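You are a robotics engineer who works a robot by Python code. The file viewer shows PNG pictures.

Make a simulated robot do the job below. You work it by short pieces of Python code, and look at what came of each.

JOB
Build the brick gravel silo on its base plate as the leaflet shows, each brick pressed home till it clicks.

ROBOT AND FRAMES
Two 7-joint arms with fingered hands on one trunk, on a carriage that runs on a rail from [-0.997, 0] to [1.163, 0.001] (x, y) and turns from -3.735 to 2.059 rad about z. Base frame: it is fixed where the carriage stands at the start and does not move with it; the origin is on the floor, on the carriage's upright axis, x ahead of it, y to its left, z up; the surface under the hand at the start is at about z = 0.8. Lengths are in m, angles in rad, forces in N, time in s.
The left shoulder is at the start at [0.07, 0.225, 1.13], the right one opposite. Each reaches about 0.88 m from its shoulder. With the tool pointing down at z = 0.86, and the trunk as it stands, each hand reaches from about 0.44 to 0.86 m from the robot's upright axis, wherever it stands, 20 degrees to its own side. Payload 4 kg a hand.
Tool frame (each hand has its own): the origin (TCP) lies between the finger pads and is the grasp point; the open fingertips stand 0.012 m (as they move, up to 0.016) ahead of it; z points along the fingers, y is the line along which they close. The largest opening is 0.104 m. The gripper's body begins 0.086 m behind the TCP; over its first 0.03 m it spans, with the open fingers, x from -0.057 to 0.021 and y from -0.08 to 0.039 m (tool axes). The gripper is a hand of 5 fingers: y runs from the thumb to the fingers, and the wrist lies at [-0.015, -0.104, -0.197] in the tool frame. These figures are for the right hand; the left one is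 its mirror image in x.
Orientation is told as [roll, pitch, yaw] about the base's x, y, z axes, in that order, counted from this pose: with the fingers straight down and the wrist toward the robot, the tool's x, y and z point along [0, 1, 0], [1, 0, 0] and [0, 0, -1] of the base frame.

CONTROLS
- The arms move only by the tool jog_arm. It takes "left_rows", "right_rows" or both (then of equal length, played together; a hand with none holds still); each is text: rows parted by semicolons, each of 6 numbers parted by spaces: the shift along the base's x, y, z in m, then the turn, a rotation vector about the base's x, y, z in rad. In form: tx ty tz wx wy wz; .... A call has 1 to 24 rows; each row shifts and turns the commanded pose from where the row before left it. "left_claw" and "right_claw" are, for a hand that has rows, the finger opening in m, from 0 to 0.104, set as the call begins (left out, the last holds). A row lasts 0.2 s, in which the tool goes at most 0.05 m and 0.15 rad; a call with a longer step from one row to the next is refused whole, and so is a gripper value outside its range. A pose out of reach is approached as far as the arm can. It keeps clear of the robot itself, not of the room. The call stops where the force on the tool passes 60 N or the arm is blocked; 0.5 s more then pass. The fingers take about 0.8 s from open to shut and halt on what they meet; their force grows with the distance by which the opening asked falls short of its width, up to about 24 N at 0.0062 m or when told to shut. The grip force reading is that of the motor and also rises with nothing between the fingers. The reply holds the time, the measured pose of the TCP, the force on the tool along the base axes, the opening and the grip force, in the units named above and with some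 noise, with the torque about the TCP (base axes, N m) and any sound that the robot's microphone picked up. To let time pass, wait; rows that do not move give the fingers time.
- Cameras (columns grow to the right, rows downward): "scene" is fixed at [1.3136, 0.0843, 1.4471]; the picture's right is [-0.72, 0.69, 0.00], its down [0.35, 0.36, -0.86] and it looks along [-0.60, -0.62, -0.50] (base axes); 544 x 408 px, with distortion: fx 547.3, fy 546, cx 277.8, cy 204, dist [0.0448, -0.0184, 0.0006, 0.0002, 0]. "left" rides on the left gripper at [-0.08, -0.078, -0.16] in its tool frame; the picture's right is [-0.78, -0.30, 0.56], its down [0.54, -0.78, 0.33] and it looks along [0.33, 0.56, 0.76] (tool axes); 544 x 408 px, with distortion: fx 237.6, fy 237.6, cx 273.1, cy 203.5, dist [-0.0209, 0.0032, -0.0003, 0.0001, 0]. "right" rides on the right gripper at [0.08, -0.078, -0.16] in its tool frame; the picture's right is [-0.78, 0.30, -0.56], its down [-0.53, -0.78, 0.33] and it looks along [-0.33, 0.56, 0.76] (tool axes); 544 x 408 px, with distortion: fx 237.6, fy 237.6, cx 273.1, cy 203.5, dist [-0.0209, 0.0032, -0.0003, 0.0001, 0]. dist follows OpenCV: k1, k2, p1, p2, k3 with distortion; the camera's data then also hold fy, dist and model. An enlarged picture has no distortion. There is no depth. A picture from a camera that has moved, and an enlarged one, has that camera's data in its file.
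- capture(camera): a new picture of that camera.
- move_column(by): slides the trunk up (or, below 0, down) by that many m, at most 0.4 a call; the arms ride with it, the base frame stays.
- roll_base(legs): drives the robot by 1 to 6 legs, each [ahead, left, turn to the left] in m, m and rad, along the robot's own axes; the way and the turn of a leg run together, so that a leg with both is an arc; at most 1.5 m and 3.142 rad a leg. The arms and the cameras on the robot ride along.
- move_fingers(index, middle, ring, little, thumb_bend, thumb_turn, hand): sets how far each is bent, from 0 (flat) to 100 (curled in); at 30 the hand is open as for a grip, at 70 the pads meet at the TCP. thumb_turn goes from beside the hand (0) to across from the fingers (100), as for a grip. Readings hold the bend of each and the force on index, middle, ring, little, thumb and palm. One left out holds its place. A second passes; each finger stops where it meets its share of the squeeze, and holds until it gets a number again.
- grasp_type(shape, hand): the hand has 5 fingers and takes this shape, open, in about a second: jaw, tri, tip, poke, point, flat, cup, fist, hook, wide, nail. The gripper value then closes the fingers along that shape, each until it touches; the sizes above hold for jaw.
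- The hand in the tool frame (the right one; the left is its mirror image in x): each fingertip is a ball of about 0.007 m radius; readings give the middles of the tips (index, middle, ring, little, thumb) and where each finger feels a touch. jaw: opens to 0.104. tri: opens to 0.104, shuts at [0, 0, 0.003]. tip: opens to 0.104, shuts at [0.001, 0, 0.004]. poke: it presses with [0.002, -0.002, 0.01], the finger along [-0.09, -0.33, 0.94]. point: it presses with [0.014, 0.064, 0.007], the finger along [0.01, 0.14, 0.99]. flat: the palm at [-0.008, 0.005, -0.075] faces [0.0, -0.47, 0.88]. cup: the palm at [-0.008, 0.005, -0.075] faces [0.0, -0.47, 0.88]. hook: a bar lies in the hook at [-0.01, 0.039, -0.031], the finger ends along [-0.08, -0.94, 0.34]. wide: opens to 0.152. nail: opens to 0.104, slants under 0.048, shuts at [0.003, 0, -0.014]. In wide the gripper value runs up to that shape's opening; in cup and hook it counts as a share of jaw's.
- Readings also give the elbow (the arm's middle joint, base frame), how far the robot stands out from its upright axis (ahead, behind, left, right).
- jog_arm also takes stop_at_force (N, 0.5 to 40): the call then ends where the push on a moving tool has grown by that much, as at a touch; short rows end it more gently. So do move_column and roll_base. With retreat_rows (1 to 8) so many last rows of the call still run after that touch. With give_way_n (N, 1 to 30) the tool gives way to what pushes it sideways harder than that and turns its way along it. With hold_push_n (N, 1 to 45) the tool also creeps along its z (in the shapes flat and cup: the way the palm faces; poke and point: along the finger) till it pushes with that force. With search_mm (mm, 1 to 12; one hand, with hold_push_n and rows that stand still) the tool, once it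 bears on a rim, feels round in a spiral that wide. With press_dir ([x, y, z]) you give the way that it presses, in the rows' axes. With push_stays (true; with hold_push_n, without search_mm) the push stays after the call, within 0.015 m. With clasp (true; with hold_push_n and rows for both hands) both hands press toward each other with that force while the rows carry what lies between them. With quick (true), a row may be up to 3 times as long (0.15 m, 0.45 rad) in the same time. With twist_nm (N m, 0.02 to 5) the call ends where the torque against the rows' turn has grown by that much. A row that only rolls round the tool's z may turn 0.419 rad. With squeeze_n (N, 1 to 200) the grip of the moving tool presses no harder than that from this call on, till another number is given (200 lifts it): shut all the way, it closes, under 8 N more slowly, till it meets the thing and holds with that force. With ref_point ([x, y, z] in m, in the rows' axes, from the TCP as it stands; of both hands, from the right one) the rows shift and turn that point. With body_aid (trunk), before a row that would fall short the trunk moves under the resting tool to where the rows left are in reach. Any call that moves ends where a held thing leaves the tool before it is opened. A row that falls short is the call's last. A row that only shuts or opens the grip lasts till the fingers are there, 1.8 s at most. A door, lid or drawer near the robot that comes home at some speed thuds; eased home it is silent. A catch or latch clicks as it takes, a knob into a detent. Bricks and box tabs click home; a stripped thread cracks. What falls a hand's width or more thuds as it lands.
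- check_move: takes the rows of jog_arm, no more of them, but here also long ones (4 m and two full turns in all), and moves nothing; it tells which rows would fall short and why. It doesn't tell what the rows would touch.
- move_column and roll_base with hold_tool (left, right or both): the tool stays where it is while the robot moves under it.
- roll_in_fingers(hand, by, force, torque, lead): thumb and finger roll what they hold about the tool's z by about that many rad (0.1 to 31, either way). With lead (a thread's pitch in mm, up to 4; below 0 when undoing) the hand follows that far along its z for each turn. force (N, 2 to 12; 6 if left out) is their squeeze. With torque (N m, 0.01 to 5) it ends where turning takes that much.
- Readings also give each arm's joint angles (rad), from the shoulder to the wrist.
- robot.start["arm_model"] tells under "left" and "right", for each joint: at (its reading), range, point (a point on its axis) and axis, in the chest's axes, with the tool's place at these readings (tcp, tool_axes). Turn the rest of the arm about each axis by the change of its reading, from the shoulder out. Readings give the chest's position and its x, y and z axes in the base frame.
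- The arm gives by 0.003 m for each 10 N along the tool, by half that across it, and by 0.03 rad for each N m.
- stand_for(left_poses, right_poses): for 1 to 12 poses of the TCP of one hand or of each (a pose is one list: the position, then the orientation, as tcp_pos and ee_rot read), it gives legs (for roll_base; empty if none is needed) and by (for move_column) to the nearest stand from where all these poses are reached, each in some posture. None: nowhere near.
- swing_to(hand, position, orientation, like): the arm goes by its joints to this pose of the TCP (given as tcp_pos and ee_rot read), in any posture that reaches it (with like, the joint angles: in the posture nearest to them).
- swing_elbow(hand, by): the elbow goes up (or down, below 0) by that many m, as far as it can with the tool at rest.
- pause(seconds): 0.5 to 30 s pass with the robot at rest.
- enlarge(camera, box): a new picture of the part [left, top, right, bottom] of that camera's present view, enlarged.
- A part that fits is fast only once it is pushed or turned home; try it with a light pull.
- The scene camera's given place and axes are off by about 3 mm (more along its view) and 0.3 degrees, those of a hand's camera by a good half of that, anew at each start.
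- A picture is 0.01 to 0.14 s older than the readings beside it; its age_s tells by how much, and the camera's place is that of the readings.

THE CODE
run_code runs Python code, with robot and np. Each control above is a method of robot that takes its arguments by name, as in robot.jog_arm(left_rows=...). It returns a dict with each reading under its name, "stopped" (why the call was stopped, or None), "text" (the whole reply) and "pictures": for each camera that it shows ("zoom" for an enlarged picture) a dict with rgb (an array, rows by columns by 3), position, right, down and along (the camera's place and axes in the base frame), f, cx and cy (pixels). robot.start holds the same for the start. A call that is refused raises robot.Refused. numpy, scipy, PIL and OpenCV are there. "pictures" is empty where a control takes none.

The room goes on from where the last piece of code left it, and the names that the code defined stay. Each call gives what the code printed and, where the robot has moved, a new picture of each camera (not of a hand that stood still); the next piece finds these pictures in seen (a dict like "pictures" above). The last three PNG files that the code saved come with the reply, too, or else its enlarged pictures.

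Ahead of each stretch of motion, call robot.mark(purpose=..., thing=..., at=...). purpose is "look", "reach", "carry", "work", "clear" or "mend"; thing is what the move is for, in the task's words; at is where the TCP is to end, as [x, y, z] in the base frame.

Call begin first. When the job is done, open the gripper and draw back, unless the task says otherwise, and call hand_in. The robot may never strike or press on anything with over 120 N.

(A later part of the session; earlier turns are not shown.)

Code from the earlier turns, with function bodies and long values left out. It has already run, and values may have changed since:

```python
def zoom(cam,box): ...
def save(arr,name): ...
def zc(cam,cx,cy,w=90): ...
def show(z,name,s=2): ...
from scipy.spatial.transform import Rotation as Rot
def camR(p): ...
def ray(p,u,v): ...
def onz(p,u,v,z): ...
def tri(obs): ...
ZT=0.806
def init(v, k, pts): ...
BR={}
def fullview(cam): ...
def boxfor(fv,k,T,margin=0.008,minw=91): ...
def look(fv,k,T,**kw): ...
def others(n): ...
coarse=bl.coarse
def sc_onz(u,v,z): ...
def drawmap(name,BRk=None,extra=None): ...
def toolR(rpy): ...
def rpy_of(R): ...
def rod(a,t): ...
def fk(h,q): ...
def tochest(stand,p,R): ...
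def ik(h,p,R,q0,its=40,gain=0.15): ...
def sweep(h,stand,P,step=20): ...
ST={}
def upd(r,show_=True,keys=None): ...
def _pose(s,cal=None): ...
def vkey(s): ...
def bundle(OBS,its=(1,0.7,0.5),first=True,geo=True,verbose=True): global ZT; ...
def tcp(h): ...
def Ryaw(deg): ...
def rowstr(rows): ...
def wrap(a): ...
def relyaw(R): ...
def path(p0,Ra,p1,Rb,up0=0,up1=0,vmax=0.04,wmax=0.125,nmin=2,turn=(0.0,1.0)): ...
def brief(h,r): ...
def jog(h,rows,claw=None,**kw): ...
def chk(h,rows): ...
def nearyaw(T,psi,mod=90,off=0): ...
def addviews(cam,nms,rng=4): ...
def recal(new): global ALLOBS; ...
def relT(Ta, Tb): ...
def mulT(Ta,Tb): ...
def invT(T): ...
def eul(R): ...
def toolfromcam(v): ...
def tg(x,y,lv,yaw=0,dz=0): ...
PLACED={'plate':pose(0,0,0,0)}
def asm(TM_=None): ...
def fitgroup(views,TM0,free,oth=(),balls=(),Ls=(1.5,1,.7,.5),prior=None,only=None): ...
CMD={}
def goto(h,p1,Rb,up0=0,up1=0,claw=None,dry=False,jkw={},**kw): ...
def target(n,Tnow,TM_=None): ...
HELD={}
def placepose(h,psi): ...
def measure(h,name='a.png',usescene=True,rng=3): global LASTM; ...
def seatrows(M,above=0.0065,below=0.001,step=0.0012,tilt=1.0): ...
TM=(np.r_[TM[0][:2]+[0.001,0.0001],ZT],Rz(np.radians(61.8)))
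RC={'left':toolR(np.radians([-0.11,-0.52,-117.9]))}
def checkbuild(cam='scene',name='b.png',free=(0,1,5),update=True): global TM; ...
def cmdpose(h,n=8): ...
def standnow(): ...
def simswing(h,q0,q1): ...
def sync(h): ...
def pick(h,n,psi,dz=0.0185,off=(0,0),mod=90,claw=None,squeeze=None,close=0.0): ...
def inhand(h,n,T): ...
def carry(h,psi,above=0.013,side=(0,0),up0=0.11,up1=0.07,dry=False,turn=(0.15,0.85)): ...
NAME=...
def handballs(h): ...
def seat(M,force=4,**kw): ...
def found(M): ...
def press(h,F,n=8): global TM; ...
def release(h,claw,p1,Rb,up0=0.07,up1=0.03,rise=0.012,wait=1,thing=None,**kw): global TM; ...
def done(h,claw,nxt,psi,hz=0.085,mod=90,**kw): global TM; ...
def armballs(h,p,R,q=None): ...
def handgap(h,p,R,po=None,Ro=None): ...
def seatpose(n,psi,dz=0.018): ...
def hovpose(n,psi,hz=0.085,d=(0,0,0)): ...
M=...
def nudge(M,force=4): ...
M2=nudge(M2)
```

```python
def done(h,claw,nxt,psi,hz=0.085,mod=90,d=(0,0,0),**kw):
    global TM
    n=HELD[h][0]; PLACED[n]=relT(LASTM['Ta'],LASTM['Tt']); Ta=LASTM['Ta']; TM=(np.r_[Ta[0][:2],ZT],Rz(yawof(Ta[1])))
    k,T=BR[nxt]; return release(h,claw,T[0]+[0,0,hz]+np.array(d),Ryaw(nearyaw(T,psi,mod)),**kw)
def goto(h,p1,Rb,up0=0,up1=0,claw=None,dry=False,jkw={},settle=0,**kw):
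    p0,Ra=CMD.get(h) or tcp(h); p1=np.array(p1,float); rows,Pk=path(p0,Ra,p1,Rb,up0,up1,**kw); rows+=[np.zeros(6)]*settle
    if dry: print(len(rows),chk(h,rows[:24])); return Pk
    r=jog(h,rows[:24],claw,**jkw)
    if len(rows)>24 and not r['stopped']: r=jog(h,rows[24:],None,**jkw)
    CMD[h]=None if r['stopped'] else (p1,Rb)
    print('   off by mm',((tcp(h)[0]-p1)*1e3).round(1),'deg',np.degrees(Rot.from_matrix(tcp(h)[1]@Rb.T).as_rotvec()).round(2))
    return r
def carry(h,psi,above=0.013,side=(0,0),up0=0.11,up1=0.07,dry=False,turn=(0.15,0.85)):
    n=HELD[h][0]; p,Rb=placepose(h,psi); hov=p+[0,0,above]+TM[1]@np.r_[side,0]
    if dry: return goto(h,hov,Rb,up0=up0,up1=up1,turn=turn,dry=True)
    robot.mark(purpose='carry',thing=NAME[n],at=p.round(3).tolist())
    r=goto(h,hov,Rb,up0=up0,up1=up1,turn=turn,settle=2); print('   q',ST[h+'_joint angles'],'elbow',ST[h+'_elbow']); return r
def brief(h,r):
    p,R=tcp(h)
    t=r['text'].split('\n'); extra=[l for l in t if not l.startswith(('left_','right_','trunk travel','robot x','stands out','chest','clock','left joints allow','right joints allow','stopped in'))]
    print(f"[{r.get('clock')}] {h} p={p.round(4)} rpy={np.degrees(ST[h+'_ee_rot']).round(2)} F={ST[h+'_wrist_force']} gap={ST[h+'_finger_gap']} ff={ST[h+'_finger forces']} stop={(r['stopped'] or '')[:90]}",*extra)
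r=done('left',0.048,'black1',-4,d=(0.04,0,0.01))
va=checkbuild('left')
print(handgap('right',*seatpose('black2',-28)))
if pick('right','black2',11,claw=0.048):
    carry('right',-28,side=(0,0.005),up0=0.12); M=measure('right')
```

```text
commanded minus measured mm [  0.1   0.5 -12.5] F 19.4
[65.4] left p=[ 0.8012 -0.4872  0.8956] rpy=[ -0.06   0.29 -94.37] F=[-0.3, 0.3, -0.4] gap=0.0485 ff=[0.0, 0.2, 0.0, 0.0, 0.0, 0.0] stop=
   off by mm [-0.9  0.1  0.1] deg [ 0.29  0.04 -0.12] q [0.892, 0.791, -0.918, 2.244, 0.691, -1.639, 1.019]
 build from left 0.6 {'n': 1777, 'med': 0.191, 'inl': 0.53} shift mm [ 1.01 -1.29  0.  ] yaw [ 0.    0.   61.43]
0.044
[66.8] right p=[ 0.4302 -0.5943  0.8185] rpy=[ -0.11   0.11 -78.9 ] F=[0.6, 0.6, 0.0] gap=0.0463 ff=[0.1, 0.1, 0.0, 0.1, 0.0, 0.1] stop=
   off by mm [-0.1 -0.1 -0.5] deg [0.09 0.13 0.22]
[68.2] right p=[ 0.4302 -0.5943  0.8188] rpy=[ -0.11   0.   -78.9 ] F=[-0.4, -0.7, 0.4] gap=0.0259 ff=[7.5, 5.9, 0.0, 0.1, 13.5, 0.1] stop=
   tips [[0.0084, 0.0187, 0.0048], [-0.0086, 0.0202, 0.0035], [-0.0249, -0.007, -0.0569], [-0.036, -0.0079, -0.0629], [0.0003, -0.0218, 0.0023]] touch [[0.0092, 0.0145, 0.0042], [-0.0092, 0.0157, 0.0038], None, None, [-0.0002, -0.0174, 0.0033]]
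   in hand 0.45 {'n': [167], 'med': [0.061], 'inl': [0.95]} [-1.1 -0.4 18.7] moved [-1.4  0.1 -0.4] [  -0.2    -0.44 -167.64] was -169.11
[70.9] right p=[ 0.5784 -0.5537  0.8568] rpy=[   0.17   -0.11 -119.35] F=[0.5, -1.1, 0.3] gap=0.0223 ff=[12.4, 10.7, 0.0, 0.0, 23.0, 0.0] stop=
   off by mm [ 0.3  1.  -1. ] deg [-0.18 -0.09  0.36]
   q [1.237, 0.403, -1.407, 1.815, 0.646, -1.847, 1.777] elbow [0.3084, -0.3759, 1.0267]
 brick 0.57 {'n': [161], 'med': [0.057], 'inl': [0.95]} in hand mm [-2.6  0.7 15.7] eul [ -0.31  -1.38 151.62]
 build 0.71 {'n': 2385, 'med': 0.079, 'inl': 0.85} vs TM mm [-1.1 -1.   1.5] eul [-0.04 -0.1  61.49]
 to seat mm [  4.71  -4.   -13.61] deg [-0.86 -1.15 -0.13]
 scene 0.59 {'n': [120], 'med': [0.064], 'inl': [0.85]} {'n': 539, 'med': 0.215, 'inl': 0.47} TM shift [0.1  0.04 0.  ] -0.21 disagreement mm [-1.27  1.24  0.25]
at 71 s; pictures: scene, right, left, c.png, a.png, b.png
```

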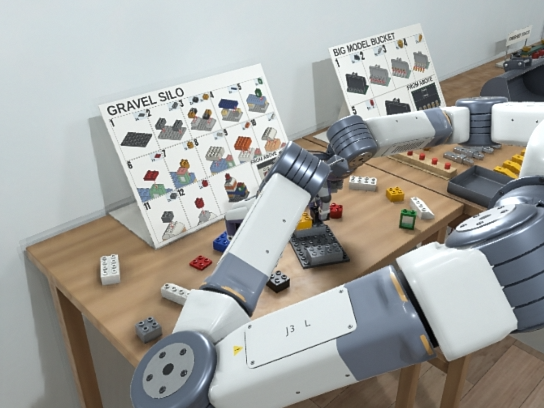

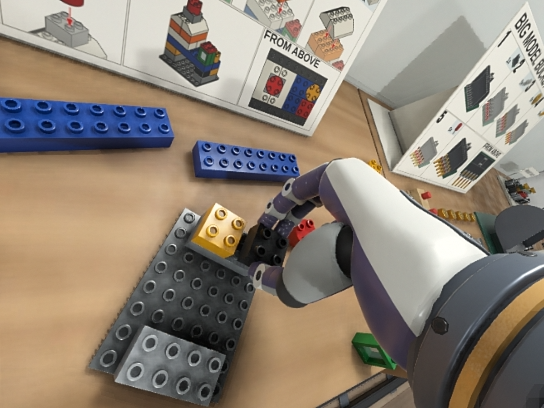

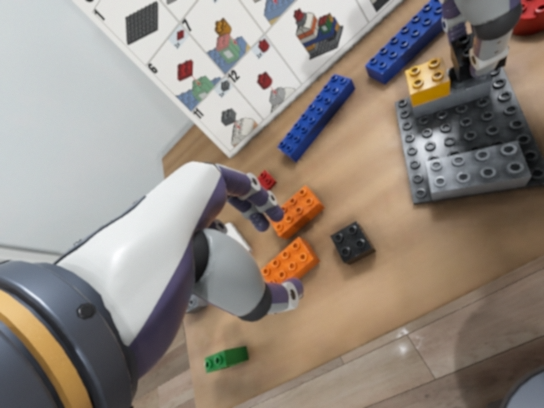

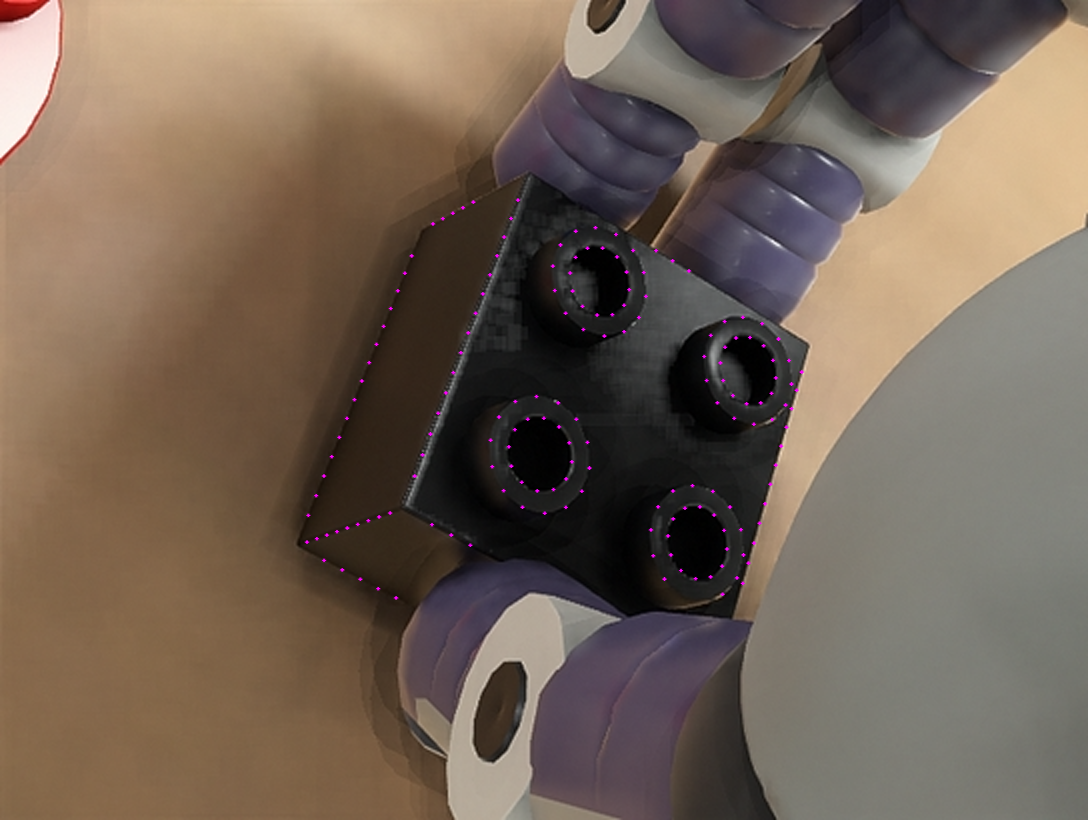

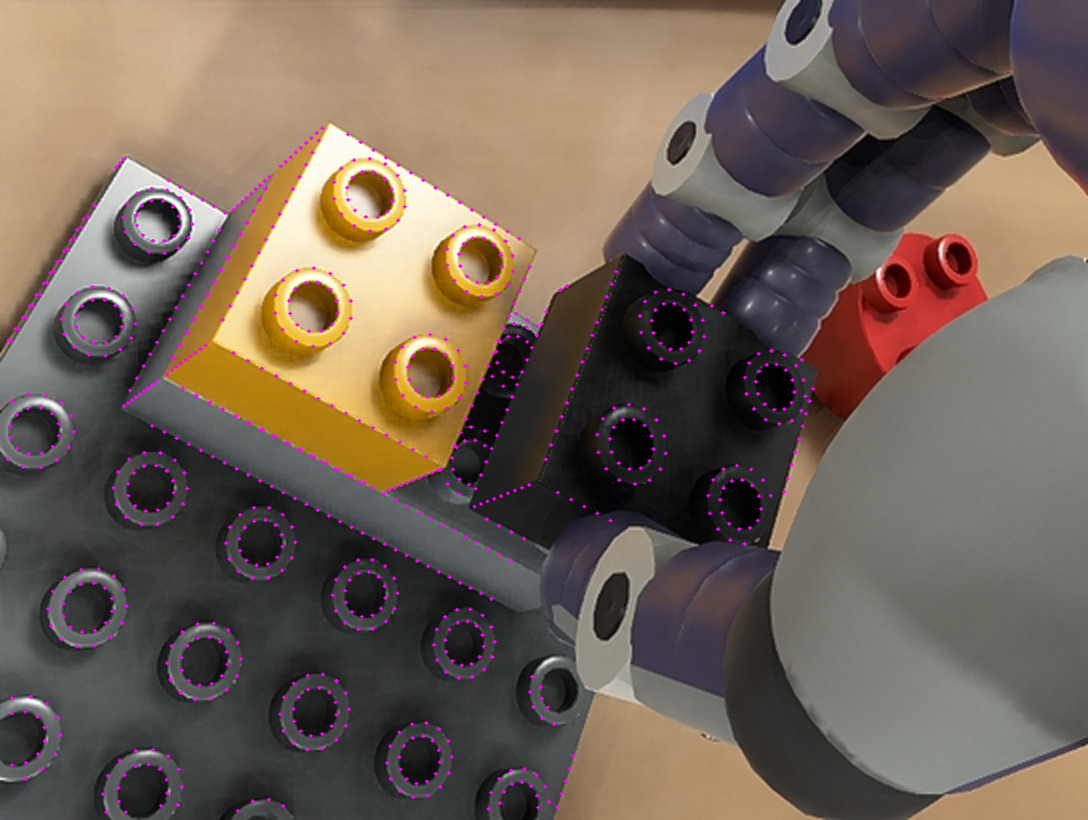

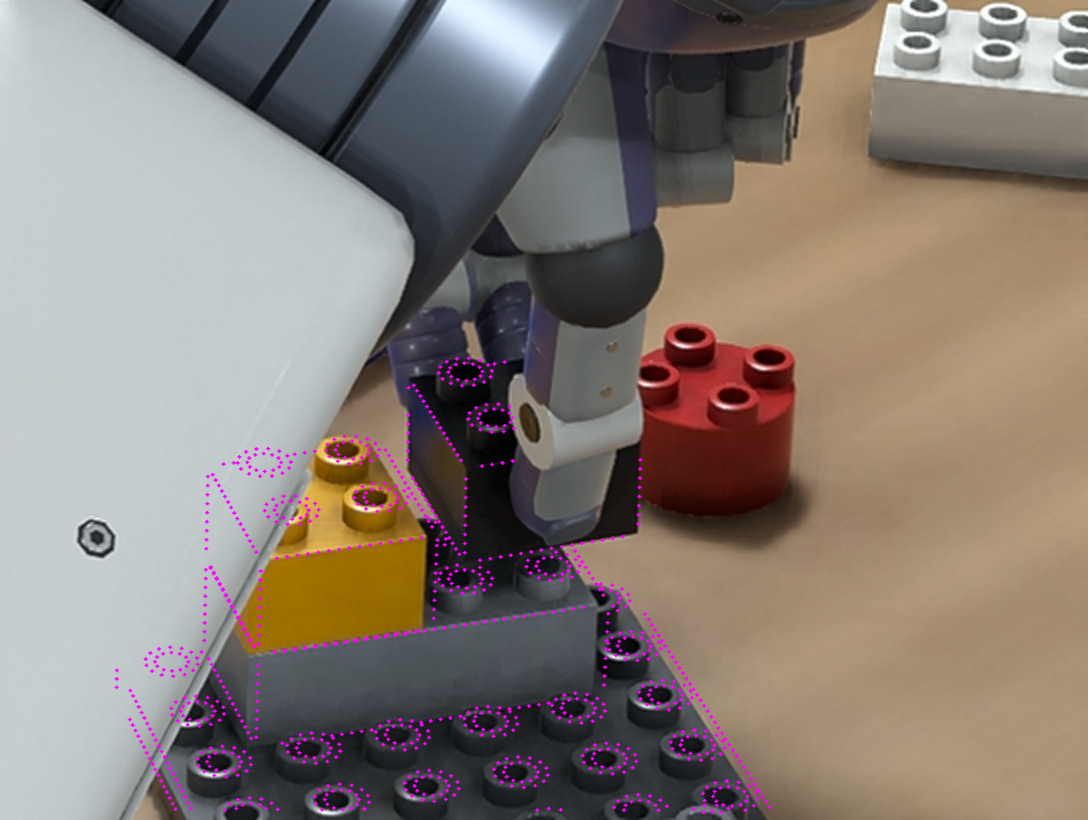

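```python
import copy
def buildbox(F,Tm):
    top=max(T[0][2]+dims(BR[j][0])[2] for j,T in PLACED.items())
    pts=np.array([[sx*.068,sy*.052,0] for sx in(1,-1) for sy in(1,-1)]+[[sx*.068,sy*.036,top+.006] for sx in(1,-1) for sy in(1,-1)])@Tm[1].T+Tm[0]
    o,R=F.pose(); pts=pts[(pts-o)@R[2]>0.03]
    if len(pts)<4: return None
    uv=F.proj(pts); lo=np.maximum(uv.min(0),0);hi=np.minimum(uv.max(0),[544,408])
    if (hi-lo).min()<25: return None
    w=min(544,max(91,hi[0]-lo[0],(hi[1]-lo[1])*4/3)); c=(lo+hi)/2
    x0=np.clip(c[0]-w/2,0,544-w);y0=np.clip(c[1]-w*.375,0,408-w*.75); return [x0,y0,x0+w,y0+w*.75]
def coarsegroup(v,Tm,rng_mm,oth,balls):
    Ws=[];Ts=[]
    for n in PLACED:
        k=BR[n][0];T=mulT(Tm,PLACED[n]); P,Tn,Gp=samples(k); vis=visible(v,k,T,[(BR[j][0],mulT(Tm,PLACED[j])) for j in PLACED if j!=n]+list(oth),balls)
        Ws.append(P[vis]@T[1].T+T[0]);Ts.append(Tn[vis]@T[1].T)
    W=np.concatenate(Ws);Tn=np.concatenate(Ts)
    if len(W)<30: return Tm,0
    uv=v.proj(W); tt=v.proj(W+1e-4*Tn)-uv; tt/=np.linalg.norm(tt,axis=1)[:,None]+1e-12; n=np.c_[-tt[:,1],tt[:,0]]
    o,Rc=v.pose(); mpp=1000*((W.mean(0)-o)@Rc[2])/v.f; I=v.img(); gy,gx=np.gradient(gaussian_filter(I,(0,0.8,0.8)),axis=(1,2)); h,w=I.shape[1:]
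    r=int(rng_mm/mpp)+1; st=max(1,int(0.3/mpp)); best=(-1,0,0); dxs=np.arange(-r,r+1,st)
    for dy in dxs:
        x=np.clip(np.round(uv[None,:,0]+dxs[:,None]).astype(int),0,w-1); y=np.clip(np.round(uv[None,:,1]+dy+0*dxs[:,None]).astype(int),0,h-1)
        a=np.linalg.norm(gx[:,y,x]*n[:,0]+gy[:,y,x]*n[:,1],axis=0); b=np.linalg.norm(gx[:,y,x]*tt[:,0]+gy[:,y,x]*tt[:,1],axis=0)
        s=(np.tanh(a/10)-np.tanh(b/10)).mean(1); j=s.argmax()
        if s[j]>best[0]: best=(s[j],dxs[j],dy)
    return (Tm[0]+(Rc[0]*best[1]+Rc[1]*best[2])*mpp*1e-3,Tm[1]),best[0]
def moved_view(v,D):
    """copy of view v whose camera is moved by the rigid motion D"""
    o,R=v.pose(); w=copy.copy(v); o2=D[1]@o+D[0]; R2=R@D[1].T; w.pose=lambda cal=None:(o2,R2); return w
def measure(h,name='a.png',usescene=True,rng=3,extra=()):
    global LASTM
    n,Tr=HELD[h]; k=BR[n][0]; F=fullview(h); bs=handballs(h); Th=mulT(tcp(h),Tr)
    vb=look(F,k,Th)
    Tb,s=coarse(vb,k,Th,rng,(),bs); Tb,ib=fit([vb],k,Tb,free=range(6),balls=bs,Ls=(1,.7,.5,.4),prior=[1,1,1,3,3,3])
    va=View(zoom(h,buildbox(F,TM)),h); vt=look(F,k,target(n,Tb),margin=0.02); oth=[(k,Tb)]
    Tc,s2=coarsegroup(va,TM,rng+1,oth,bs)
    Ta,ia=fitgroup([va,vt],Tc,range(6),oth,bs,prior=[1,1,1,.1,.1,2])
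    Tb,ib=fit([vb],k,Tb,free=range(6),others=asm(Ta),balls=bs,Ls=(.5,.4),prior=[1,1,1,3,3,3])
    def rep(tag,Tb):
        Tt=target(n,Tb,Ta); d=Tt[0]-Tb[0]; w=Rot.from_matrix(Tt[1]@Tb[1].T).as_rotvec()
        print(f' {tag} to seat mm',(d*1e3).round(2),'deg',np.degrees(w).round(2),'(along u,v',(Ta[1].T@d*1e3).round(2)[:2],')'); return Tt,d,w
    print(' brick',round(s,2),ib,'in hand',(relT(tcp(h),Tb)[0]*1e3).round(1),'| build',round(s2,2),ia,((Ta[0]-TM[0])*1e3).round(1),eul(Ta[1]))
    Tt,d,w=rep('hand',Tb); views=[vb]
    for cam in (['scene'] if usescene else [])+list(extra):
        try:
            Fs=fullview(cam); bs2=bs+(handballs(cam) if cam!='scene' else [])
            vs=look(Fs,k,Tb,margin=0.03); vA=View(zoom(cam,buildbox(Fs,Ta)),cam)
            Tc,s3=coarsegroup(vA,Ta,4,[(k,Tb)],bs2)
            Tas,i2=fitgroup([vA,vs],Tc,range(6),[(k,Tb)],bs2,prior=[1,1,1,.1,.1,.3],Ls=(1,.7,.5))
            v2=moved_view(vs,mulT(Ta,invT(Tas)))
            T2,s4=coarse(v2,k,Tb,2,asm(Ta),bs2); T2,i1=fit([v2],k,T2,free=(0,1,2),others=asm(Ta),balls=bs2,Ls=(.7,.5),prior=[1]*6)
            o,_=v2.pose(); los=(Tb[0]-o)/np.linalg.norm(Tb[0]-o); e=T2[0]-Tb[0]; e-=los*(e@los)
            good=s3>0.2 and i2['inl']>0.7 and s4>0.3 and i1['inl'][0]>0.45
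            print(f' {cam}',round(s3,2),i2,round(s4,2),i1,'differs mm',(e*1e3).round(2),'used' if good else 'not used')
            if good:
                Tb,ib=fit(views+[v2],k,(Tb[0]+e*0.5,Tb[1]),free=range(6),others=asm(Ta),balls=bs,Ls=(1,.7,.5,.4),prior=[1,1,1,3,3,3]); views.append(v2); Tt,d,w=rep('both',Tb)
            if cam=='scene': save(overlay(v2,asm(Ta)+[(k,Tb)],balls=bs2),'b.png')
        except Exception as e: print(cam,'failed',e)
    save(overlay(vt,asm(Ta)+[(k,Tb)],balls=bs),name)
    LASTM=dict(h=h,d=d,w=w,Tb=Tb,Ta=Ta,Tt=Tt,views=(vb,va,vt)); return LASTM
from scipy.ndimage import gaussian_filter
M=measure('right',extra=['left'])
```

```text
brick 0.57 {'n': [160], 'med': [0.054], 'inl': [0.93]} in hand [-2.5  0.7 15.6] | build 0.62 {'n': 2378, 'med': 0.081, 'inl': 0.85} [-1.1 -1.   1.5] [-0.04 -0.09 61.48]
 hand to seat mm [  4.68  -4.02 -13.65] deg [-0.92 -1.14 -0.13] (along u,v [-1.31 -6.02] )
 scene 0.49 {'n': 2283, 'med': 0.081, 'inl': 0.83} 0.59 {'n': [101], 'med': [0.077], 'inl': [0.89]} differs mm [-0.01  0.09 -0.08] used
 both to seat mm [  4.82  -3.97 -13.45] deg [-0.88 -1.14 -0.06] (along u,v [-1.21 -6.12] )
 left 0.5 {'n': 3311, 'med': 0.175, 'inl': 0.56} 0.67 {'n': [69], 'med': [0.112], 'inl': [0.83]} differs mm [-0.06 -0.05  0.07] not used
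at 71 s; pictures: b.png, a.png
```

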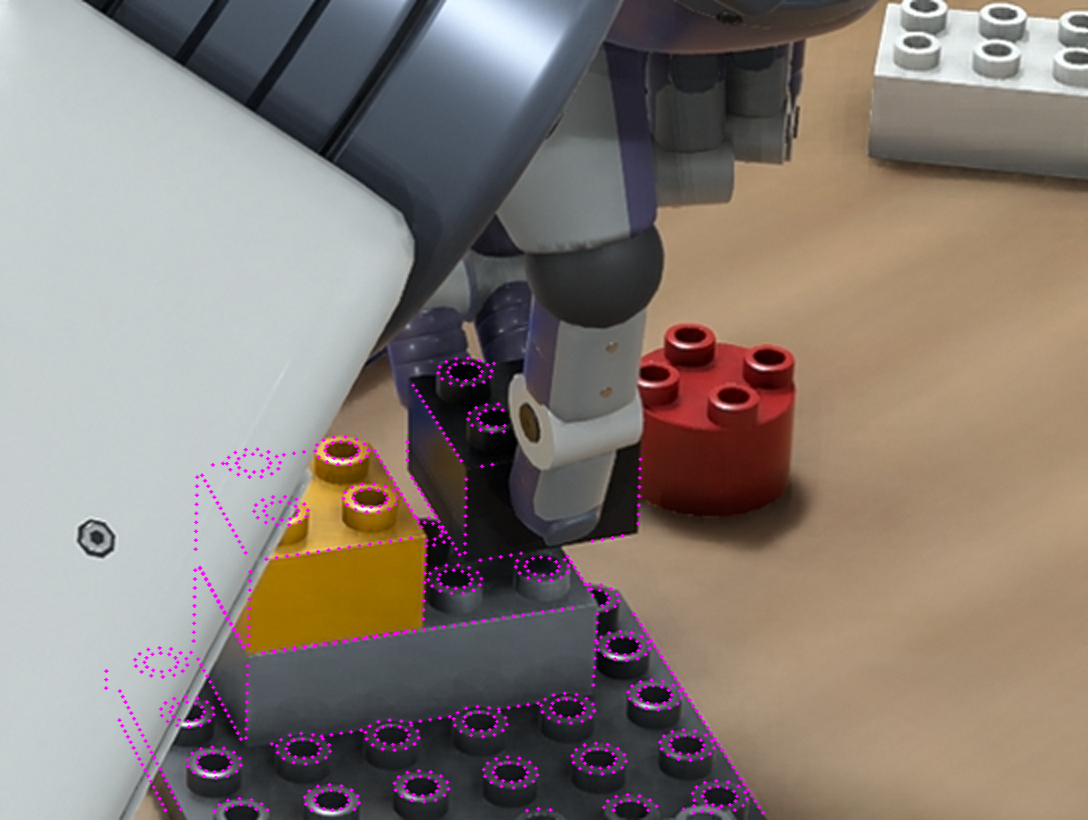

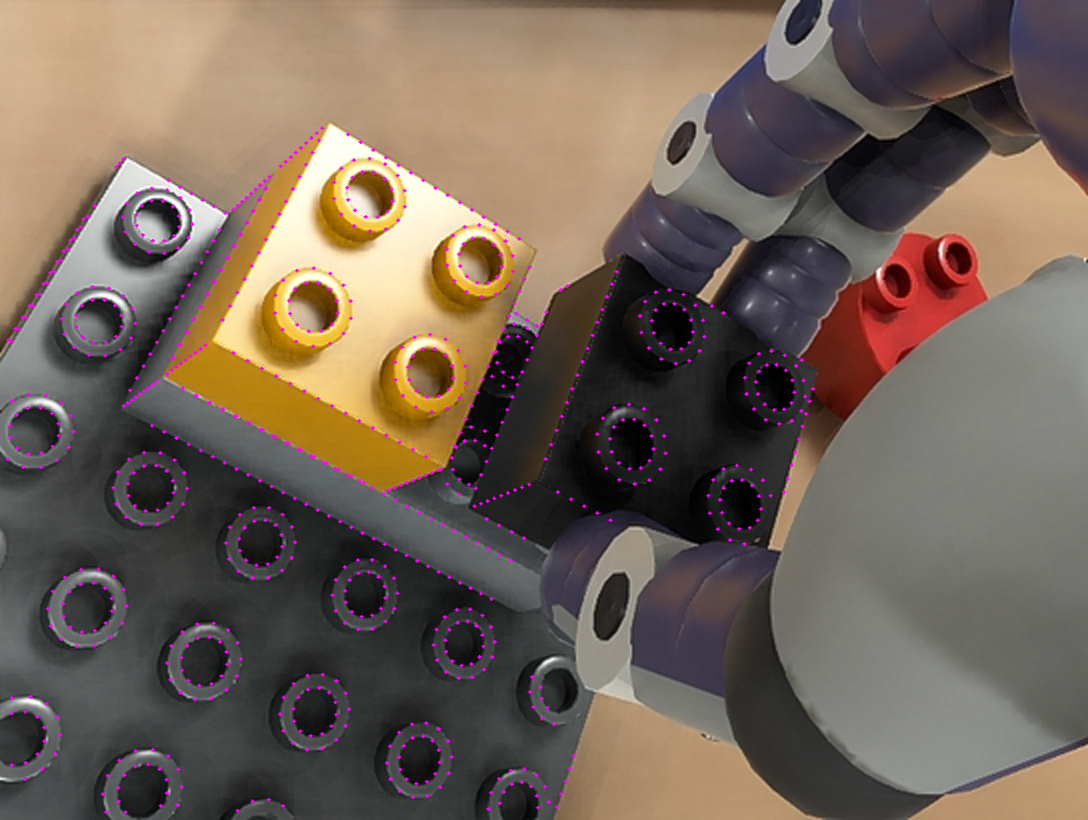

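```python
def place(M,F,n=7,**kw):
    h=M['h']; M2=seat(M,**kw)
    if not found(M2) and M2['d'][2]>-0.0055 and np.linalg.norm(M2['d'][:2])<0.003: M2=nudge(M2)
    if not found(M2): print('NOT on its studs'); return False
    heard,M3=press(h,F,n)
    return bool(heard and 'click' in str(heard))
ok=place(M,19); print(ok)
```

```text
[73.2] right p=[ 0.5823 -0.5588  0.8478] rpy=[   1.2    -0.34 -120.03] F=[0.0, 0.2, 0.6] gap=0.0222 ff=[13.2, 10.5, 0.0, 0.0, 23.7, 0.0] stop=stopped in row 9 (right hand): the force on the tool changed by as much as was asked; the 
 brick 0.51 {'n': [145], 'med': [0.042], 'inl': [0.94]} in hand [-2.8  0.3 17.2] | build 0.61 {'n': 2235, 'med': 0.076, 'inl': 0.87} [-1.4 -1.6  1.6] [ 0.04 -0.15 61.48]
 hand to seat mm [ 0.23  0.09 -2.99] deg [ 0.16 -0.58 -0.34] (along u,v [ 0.18 -0.16] )
[75.0] right p=[ 0.5821 -0.5586  0.8435] rpy=[   1.89   -0.52 -119.69] F=[-2.0, 1.9, 19.1] gap=0.0227 ff=[13.8, 11.8, 0.0, 0.1, 26.7, 0.1] stop= heard: click
   heard click tips [[0.009, 0.0193, 0.0036], [-0.009, 0.0195, 0.0032], [-0.025, -0.0046, -0.0672], [-0.0367, -0.0061, -0.0702], [0.0004, -0.0212, 0.003]]
 brick 0.51 {'n': [149], 'med': [0.054], 'inl': [0.96]} in hand [-2.4  0.4 16.6] | build 0.56 {'n': 2219, 'med': 0.076, 'inl': 0.87} [-1.3 -2.   0.9] [ 0.04 -0.07 61.49]
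 hand to seat mm [ 0.12 -0.02  0.17] deg [-0.01 -0.03 -0.23] (along u,v [ 0.04 -0.11] )
True
at 75 s; pictures: scene, right, a.png
```

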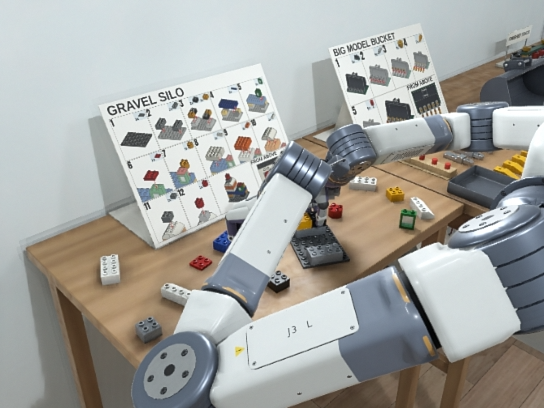

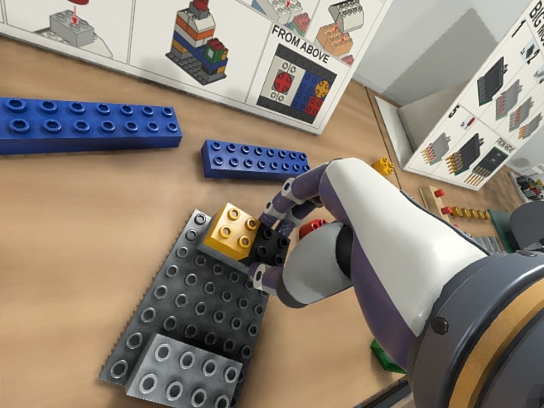

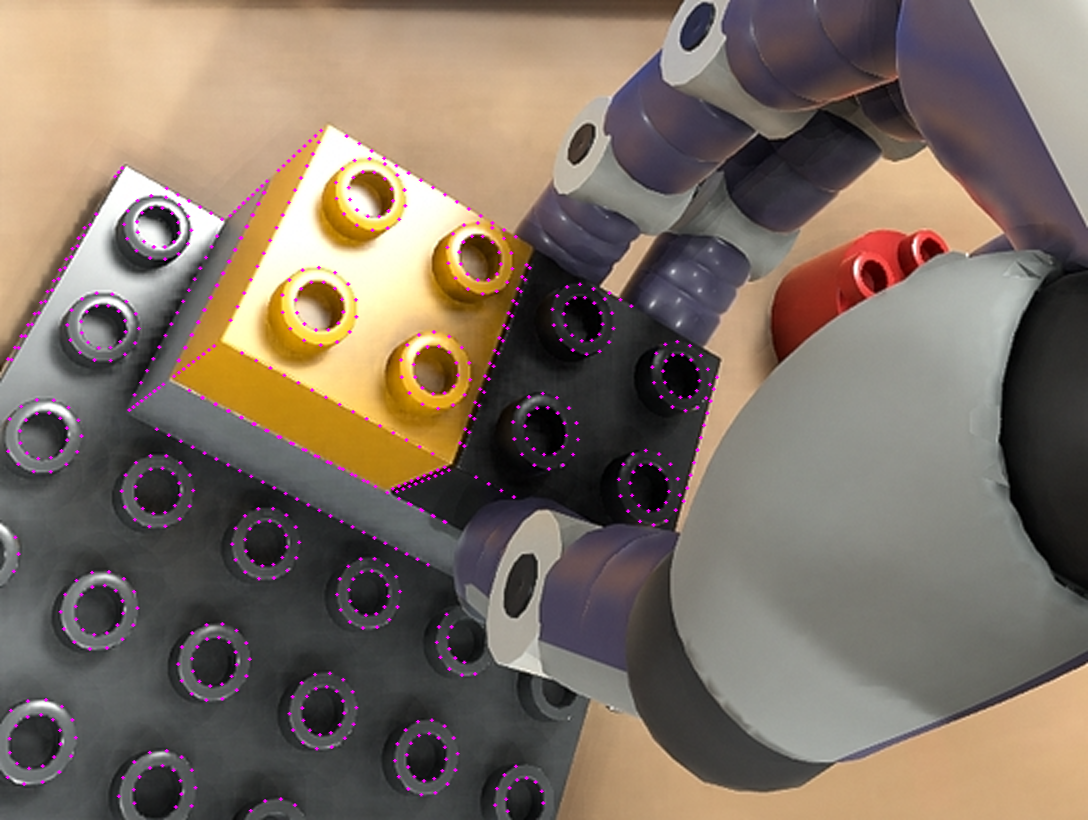

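```python
def checkbuild(cam='scene',name='b.png',update=True):
    global TM
    F=fullview(cam); va=View(zoom(cam,buildbox(F,TM)),cam); bs=handballs('left')+handballs('right')
    Tc,s=coarsegroup(va,TM,5,(),bs); o,_=va.pose(); d=Tc[0]-o; Pz=o+d*(ZT-o[2])/d[2]
    Ta,info=fitgroup([va],(Pz,TM[1]),(0,1,5),(),bs,Ls=(1,.7,.5))
    good=s>0.15 and info['inl']>0.65
    print(' build from',cam,round(s,2),info,'shift mm',((Ta[0]-TM[0])*1e3).round(2),'at',Ta[0].round(4),'yaw',eul(Ta[1])[2],'ok' if good else 'unsure')
    save(overlay(va,asm(Ta),balls=bs),name)
    if update and good: TM=(np.r_[Ta[0][:2],ZT],Rz(yawof(Ta[1])))
    return va
r=done('right',0.048,'yellow2',-29,up0=0.08)
va=checkbuild('scene')
if pick('left','black1',-4):
    carry('left',-28,up0=0.11,up1=0.05); M=measure('left')
```

```text
commanded minus measured mm [  0.4  -0.2 -11.7] F 19.1
[77.9] right p=[ 0.3399 -0.5316  0.8862] rpy=[  -0.06   -0.17 -119.35] F=[-0.2, 0.7, -0.6] gap=0.0479 ff=[0.1, 0.0, 0.0, 0.1, 0.1, 0.0] stop=
   off by mm [-0.   0.2  0.7] deg [-0.12  0.13 -0.06] q [1.152, 1.096, -1.234, 2.091, 0.744, -1.566, 1.464]
 build from scene 0.5 {'n': 1643, 'med': 0.069, 'inl': 0.86} shift mm [3.1  0.94 0.  ] at [ 0.6204 -0.5226  0.8005] yaw 61.64 ok
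[79.3] left p=[ 0.7621 -0.4872  0.8198] rpy=[  0.06   0.17 -94.37] F=[0.7, -0.1, -0.6] gap=0.0485 ff=[0.1, 0.0, 0.1, 0.0, 0.0, 0.1] stop=
   off by mm [0.  0.1 0.8] deg [ 0.17 -0.07 -0.12]
[81.1] left p=[ 0.7624 -0.4873  0.8201] rpy=[  0.23   0.23 -94.31] F=[0.8, 0.3, 0.4] gap=0.0246 ff=[11.0, 11.3, 0.0, 0.1, 22.2, 0.0] stop=
   tips [[-0.0081, 0.0187, 0.004], [0.0079, 0.019, 0.0031], [0.0255, -0.0067, -0.0603], [0.0366, -0.0072, -0.0671], [-0.0002, -0.0223, 0.0031]] touch [[-0.0079, 0.0148, 0.0034], [0.008, 0.0154, 0.0028], None, None, [-0.0001, -0.0164, 0.003]]
   in hand 0.61 {'n': [176], 'med': [0.039], 'inl': [0.98]} [-0.6 -0.3 19.8] moved [-0.1  0.5 -0.2] [ -0.64   0.35 176.72] was 175.75
[83.2] left p=[ 0.6576 -0.487   0.8588] rpy=[   0.4     0.23 -119.18] F=[-0.3, -0.1, 0.3] gap=0.024 ff=[11.0, 11.3, 0.0, 0.0, 22.2, 0.1] stop=
   off by mm [-0.1  1.6 -0.1] deg [ 0.   -0.46  0.22]
   q [0.925, 0.473, -1.094, 2.054, 0.642, -1.485, 0.764] elbow [1.0111, -0.3166, 0.9481]
 brick 0.62 {'n': [173], 'med': [0.041], 'inl': [0.97]} in hand [-0.2  0.1 19.4] | build 0.57 {'n': 2054, 'med': 0.121, 'inl': 0.7} [-0.3  0.  -0.5] [ 0.    0.04 61.63]
 hand to seat mm [ -0.49  -0.98 -13.94] deg [-0.27  0.95 -0.58] (along u,v [-1.08 -0.04] )
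 scene 0.28 {'n': 1233, 'med': 0.075, 'inl': 0.84} 0.34 {'n': [80], 'med': [0.09], 'inl': [0.55]} differs mm [-0.15 -0.06  0.22] used
 both to seat mm [ -0.43  -1.07 -14.19] deg [-0.12  0.95 -0.42] (along u,v [-1.13 -0.13] )
at 83 s; pictures: scene, right, left, c.png, b.png, a.png
```

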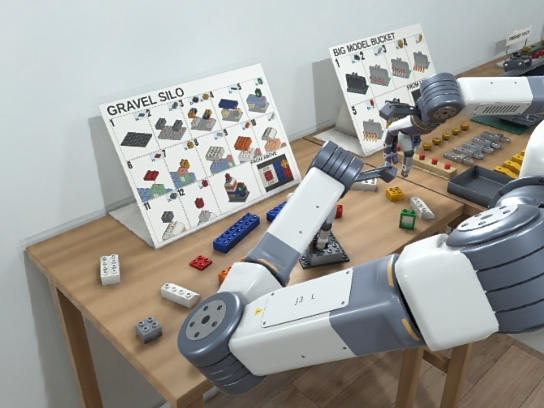

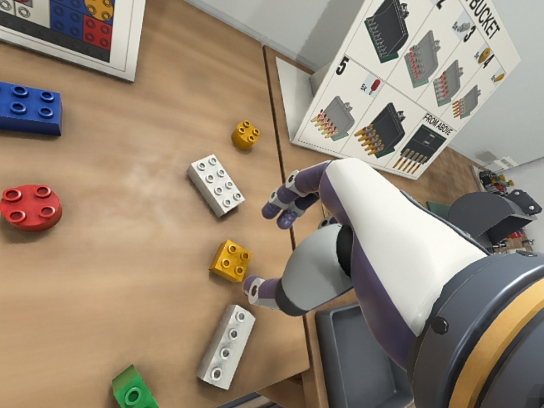

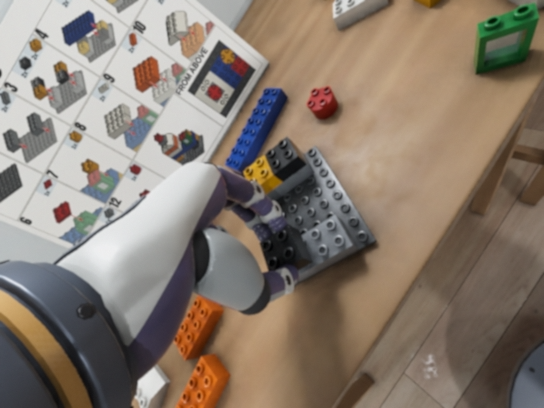

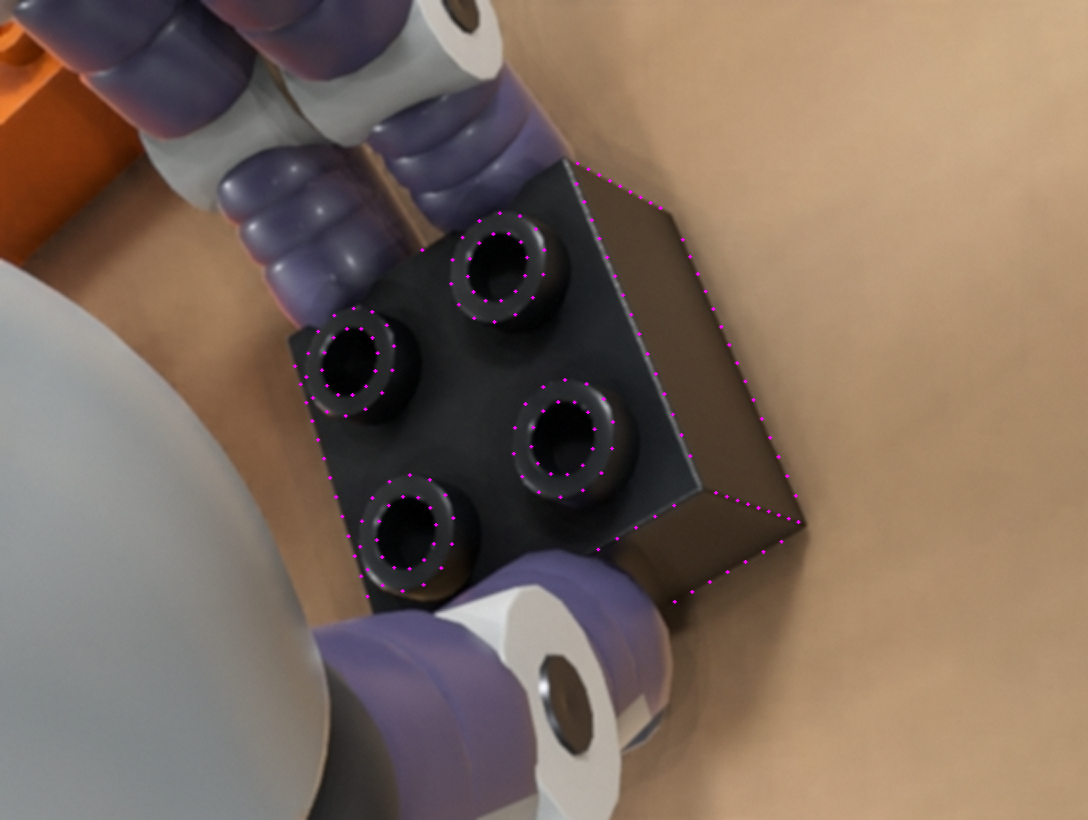

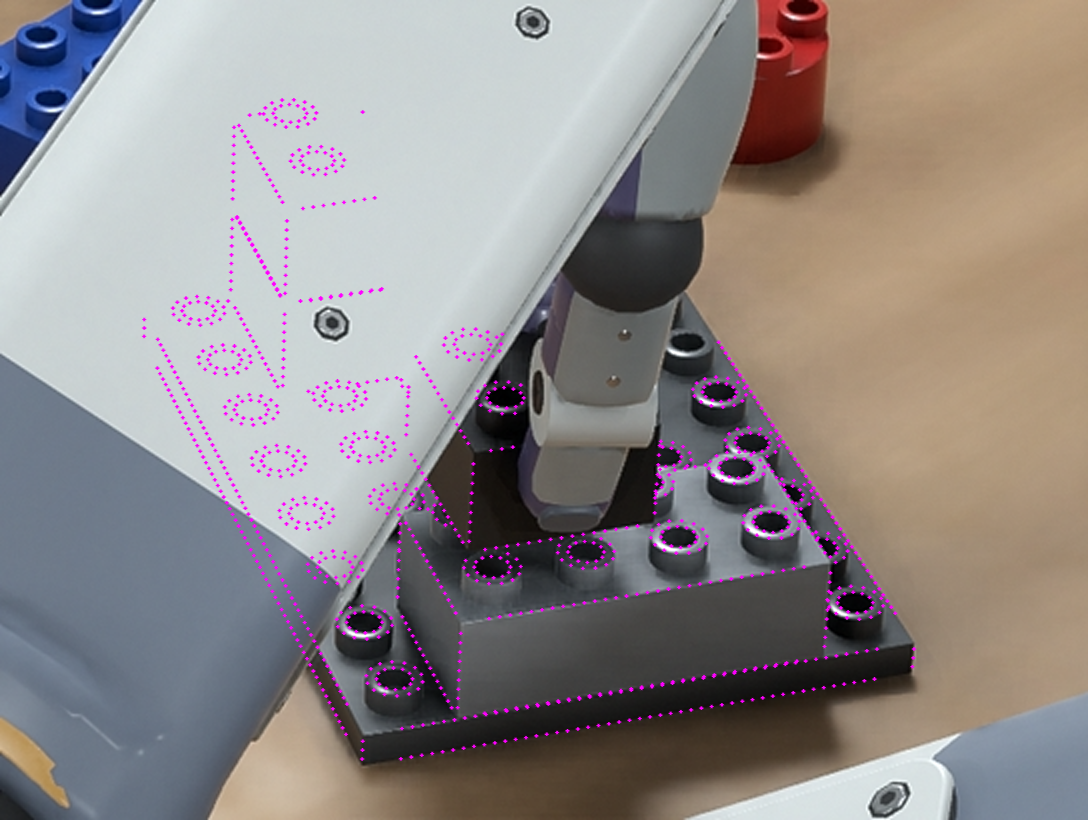

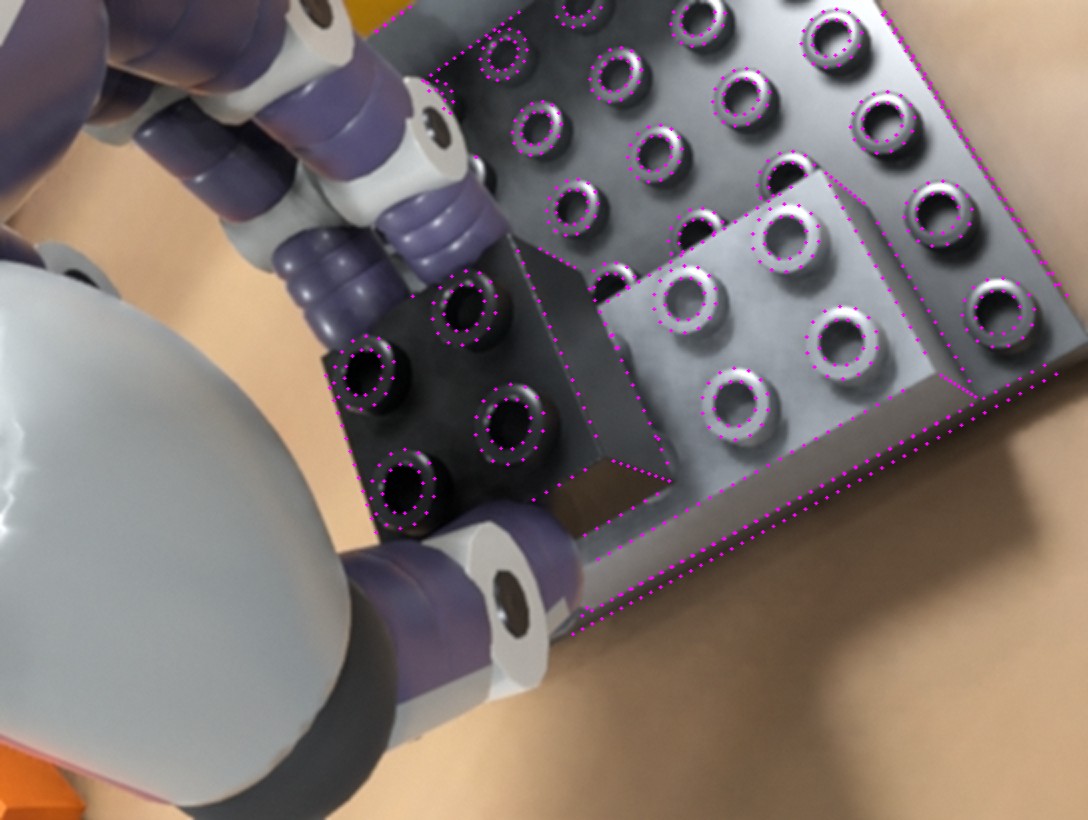

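```python
ok=place(M,19); print(ok)
if ok:
    r=done('left',0.048,'blue1',-74,d=(0.1,0.03,0.01),mod=180,up0=0.09)
    va=checkbuild('scene')
    print(handgap('right',*seatpose('yellow2',-28)))
    if pick('right','yellow2',-29,off=(-0.001,0)):
        carry('right',-28,side=(0,0.005),up0=0.13,up1=0.08); M=measure('right')
```

```text
[85.6] left p=[ 0.6572 -0.4907  0.8474] rpy=[  -0.46   -0.4  -119.81] F=[-0.2, -0.6, 0.7] gap=0.024 ff=[11.1, 11.4, 0.0, 0.0, 22.6, 0.1] stop=stopped in row 9 (left hand): the force on the tool changed by as much as was asked; the c
 brick 0.51 {'n': [166], 'med': [0.05], 'inl': [0.92]} in hand [-2.  -2.  18.9] | build 0.56 {'n': 2002, 'med': 0.127, 'inl': 0.67} [-1.1  0.2 -0.3] [ 0.04  0.05 61.69]
 hand to seat mm [-0.05  0.31 -2.76] deg [-0.03 -0.    0.09] (along u,v [0.25 0.18] )
[87.1] left p=[ 0.6559 -0.4893  0.8424] rpy=[  -0.52   -1.03 -119.81] F=[2.2, 0.7, 18.9] gap=0.0255 ff=[11.8, 12.1, 0.0, 0.1, 25.5, 0.0] stop= heard: click
   heard click tips [[-0.008, 0.0184, 0.0039], [0.0088, 0.0172, 0.0029], [0.0256, -0.0047, -0.0658], [0.0367, -0.0054, -0.0703], [-0.0004, -0.0225, 0.0029]]
 brick 0.54 {'n': [161], 'med': [0.043], 'inl': [0.98]} in hand [ 1.  -2.4 17.3] | build 0.54 {'n': 1929, 'med': 0.13, 'inl': 0.66} [ 0.3  0.3 -0.5] [-0.03  0.1  61.59]
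 hand to seat mm [0.   0.29 0.39] deg [ 0.09 -0.18  0.17] (along u,v [0.26 0.14] )
True
   commanded minus measured mm [ 1.4 -0.1 -9.8] F 18.9
[90.2] left p=[ 0.8115 -0.6335  0.8972] rpy=[   0.17    0.   -164.15] F=[0.0, 0.6, -0.4] gap=0.0488 ff=[0.0, 0.0, 0.0, 0.0, 0.0, 0.0] stop=
   off by mm [ 1.2 -0.1  1.7] deg [-0.17 -0.05 -0.13] q [1.115, 0.567, -0.855, 1.271, 1.513, -1.401, -0.794]
 build from scene 0.46 {'n': 1472, 'med': 0.078, 'inl': 0.85} shift mm [-0.18  0.3   0.  ] at [ 0.6206 -0.522   0.8005] yaw 61.58 ok
0.113
[91.7] right p=[ 0.3397 -0.532   0.8184] rpy=[  -0.11   -0.11 -119.4 ] F=[0.1, -1.1, 0.3] gap=0.0479 ff=[0.0, 0.0, 0.1, 0.0, 0.0, 0.0] stop=
   off by mm [ 0.7 -0.7 -0.6] deg [-0.04  0.16 -0.12]
[93.0] right p=[ 0.3395 -0.532   0.8187] rpy=[  -0.11   -0.17 -119.4 ] F=[0.4, -1.2, 0.4] gap=0.0254 ff=[11.3, 9.0, 0.0, 0.1, 20.4, 0.0] stop=
   tips [[0.0095, 0.0177, 0.0037], [-0.0085, 0.0193, 0.004], [-0.0254, -0.0069, -0.0581], [-0.0367, -0.0081, -0.0645], [0.0, -0.0221, 0.0033]] touch [[0.0083, 0.0132, 0.0041], [-0.0091, 0.0141, 0.0022], None, None, [0.0005, -0.0175, 0.0024]]
   in hand 0.51 {'n': [164], 'med': [0.026], 'inl': [0.98]} [-1.9 -0.1 16.4] moved [-2.   0.8  1.8] [ -0.84  -0.64 152.37] was 150.72
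[96.1] right p=[ 0.6274 -0.4704  0.8551] rpy=[   0.11    0.06 -120.03] F=[-0.7, -0.1, -0.3] gap=0.0221 ff=[12.3, 10.9, 0.0, 0.0, 23.3, 0.0] stop=
   off by mm [ 0.9  0.5 -0.4] deg [-0.01 -0.13  0.16]
   q [1.569, 0.253, -1.819, 1.974, 0.981, -1.77, 2.278] elbow [0.3548, -0.4068, 1.126]
 brick 0.64 {'n': [165], 'med': [0.046], 'inl': [0.97]} in hand [-1.3 -0.4 15.8] | build 0.5 {'n': 2187, 'med': 0.092, 'inl': 0.78} [-2.2 -0.7  0.9] [ 0.03  0.05 61.66]
 hand to seat mm [  0.57  -3.41 -12.34] deg [-0.8   0.01 -1.13] (along u,v [-2.72 -2.13] )
 scene 0.38 {'n': 1970, 'med': 0.082, 'inl': 0.83} 0.6 {'n': [85], 'med': [0.093], 'inl': [0.8]} differs mm [-0.08  0.1  -0.  ] used
 both to seat mm [  0.64  -3.4  -12.22] deg [-0.81  0.04 -1.13] (along u,v [-2.68 -2.18] )
at 96 s; pictures: scene, right, left, c.png, b.png, a.png
```

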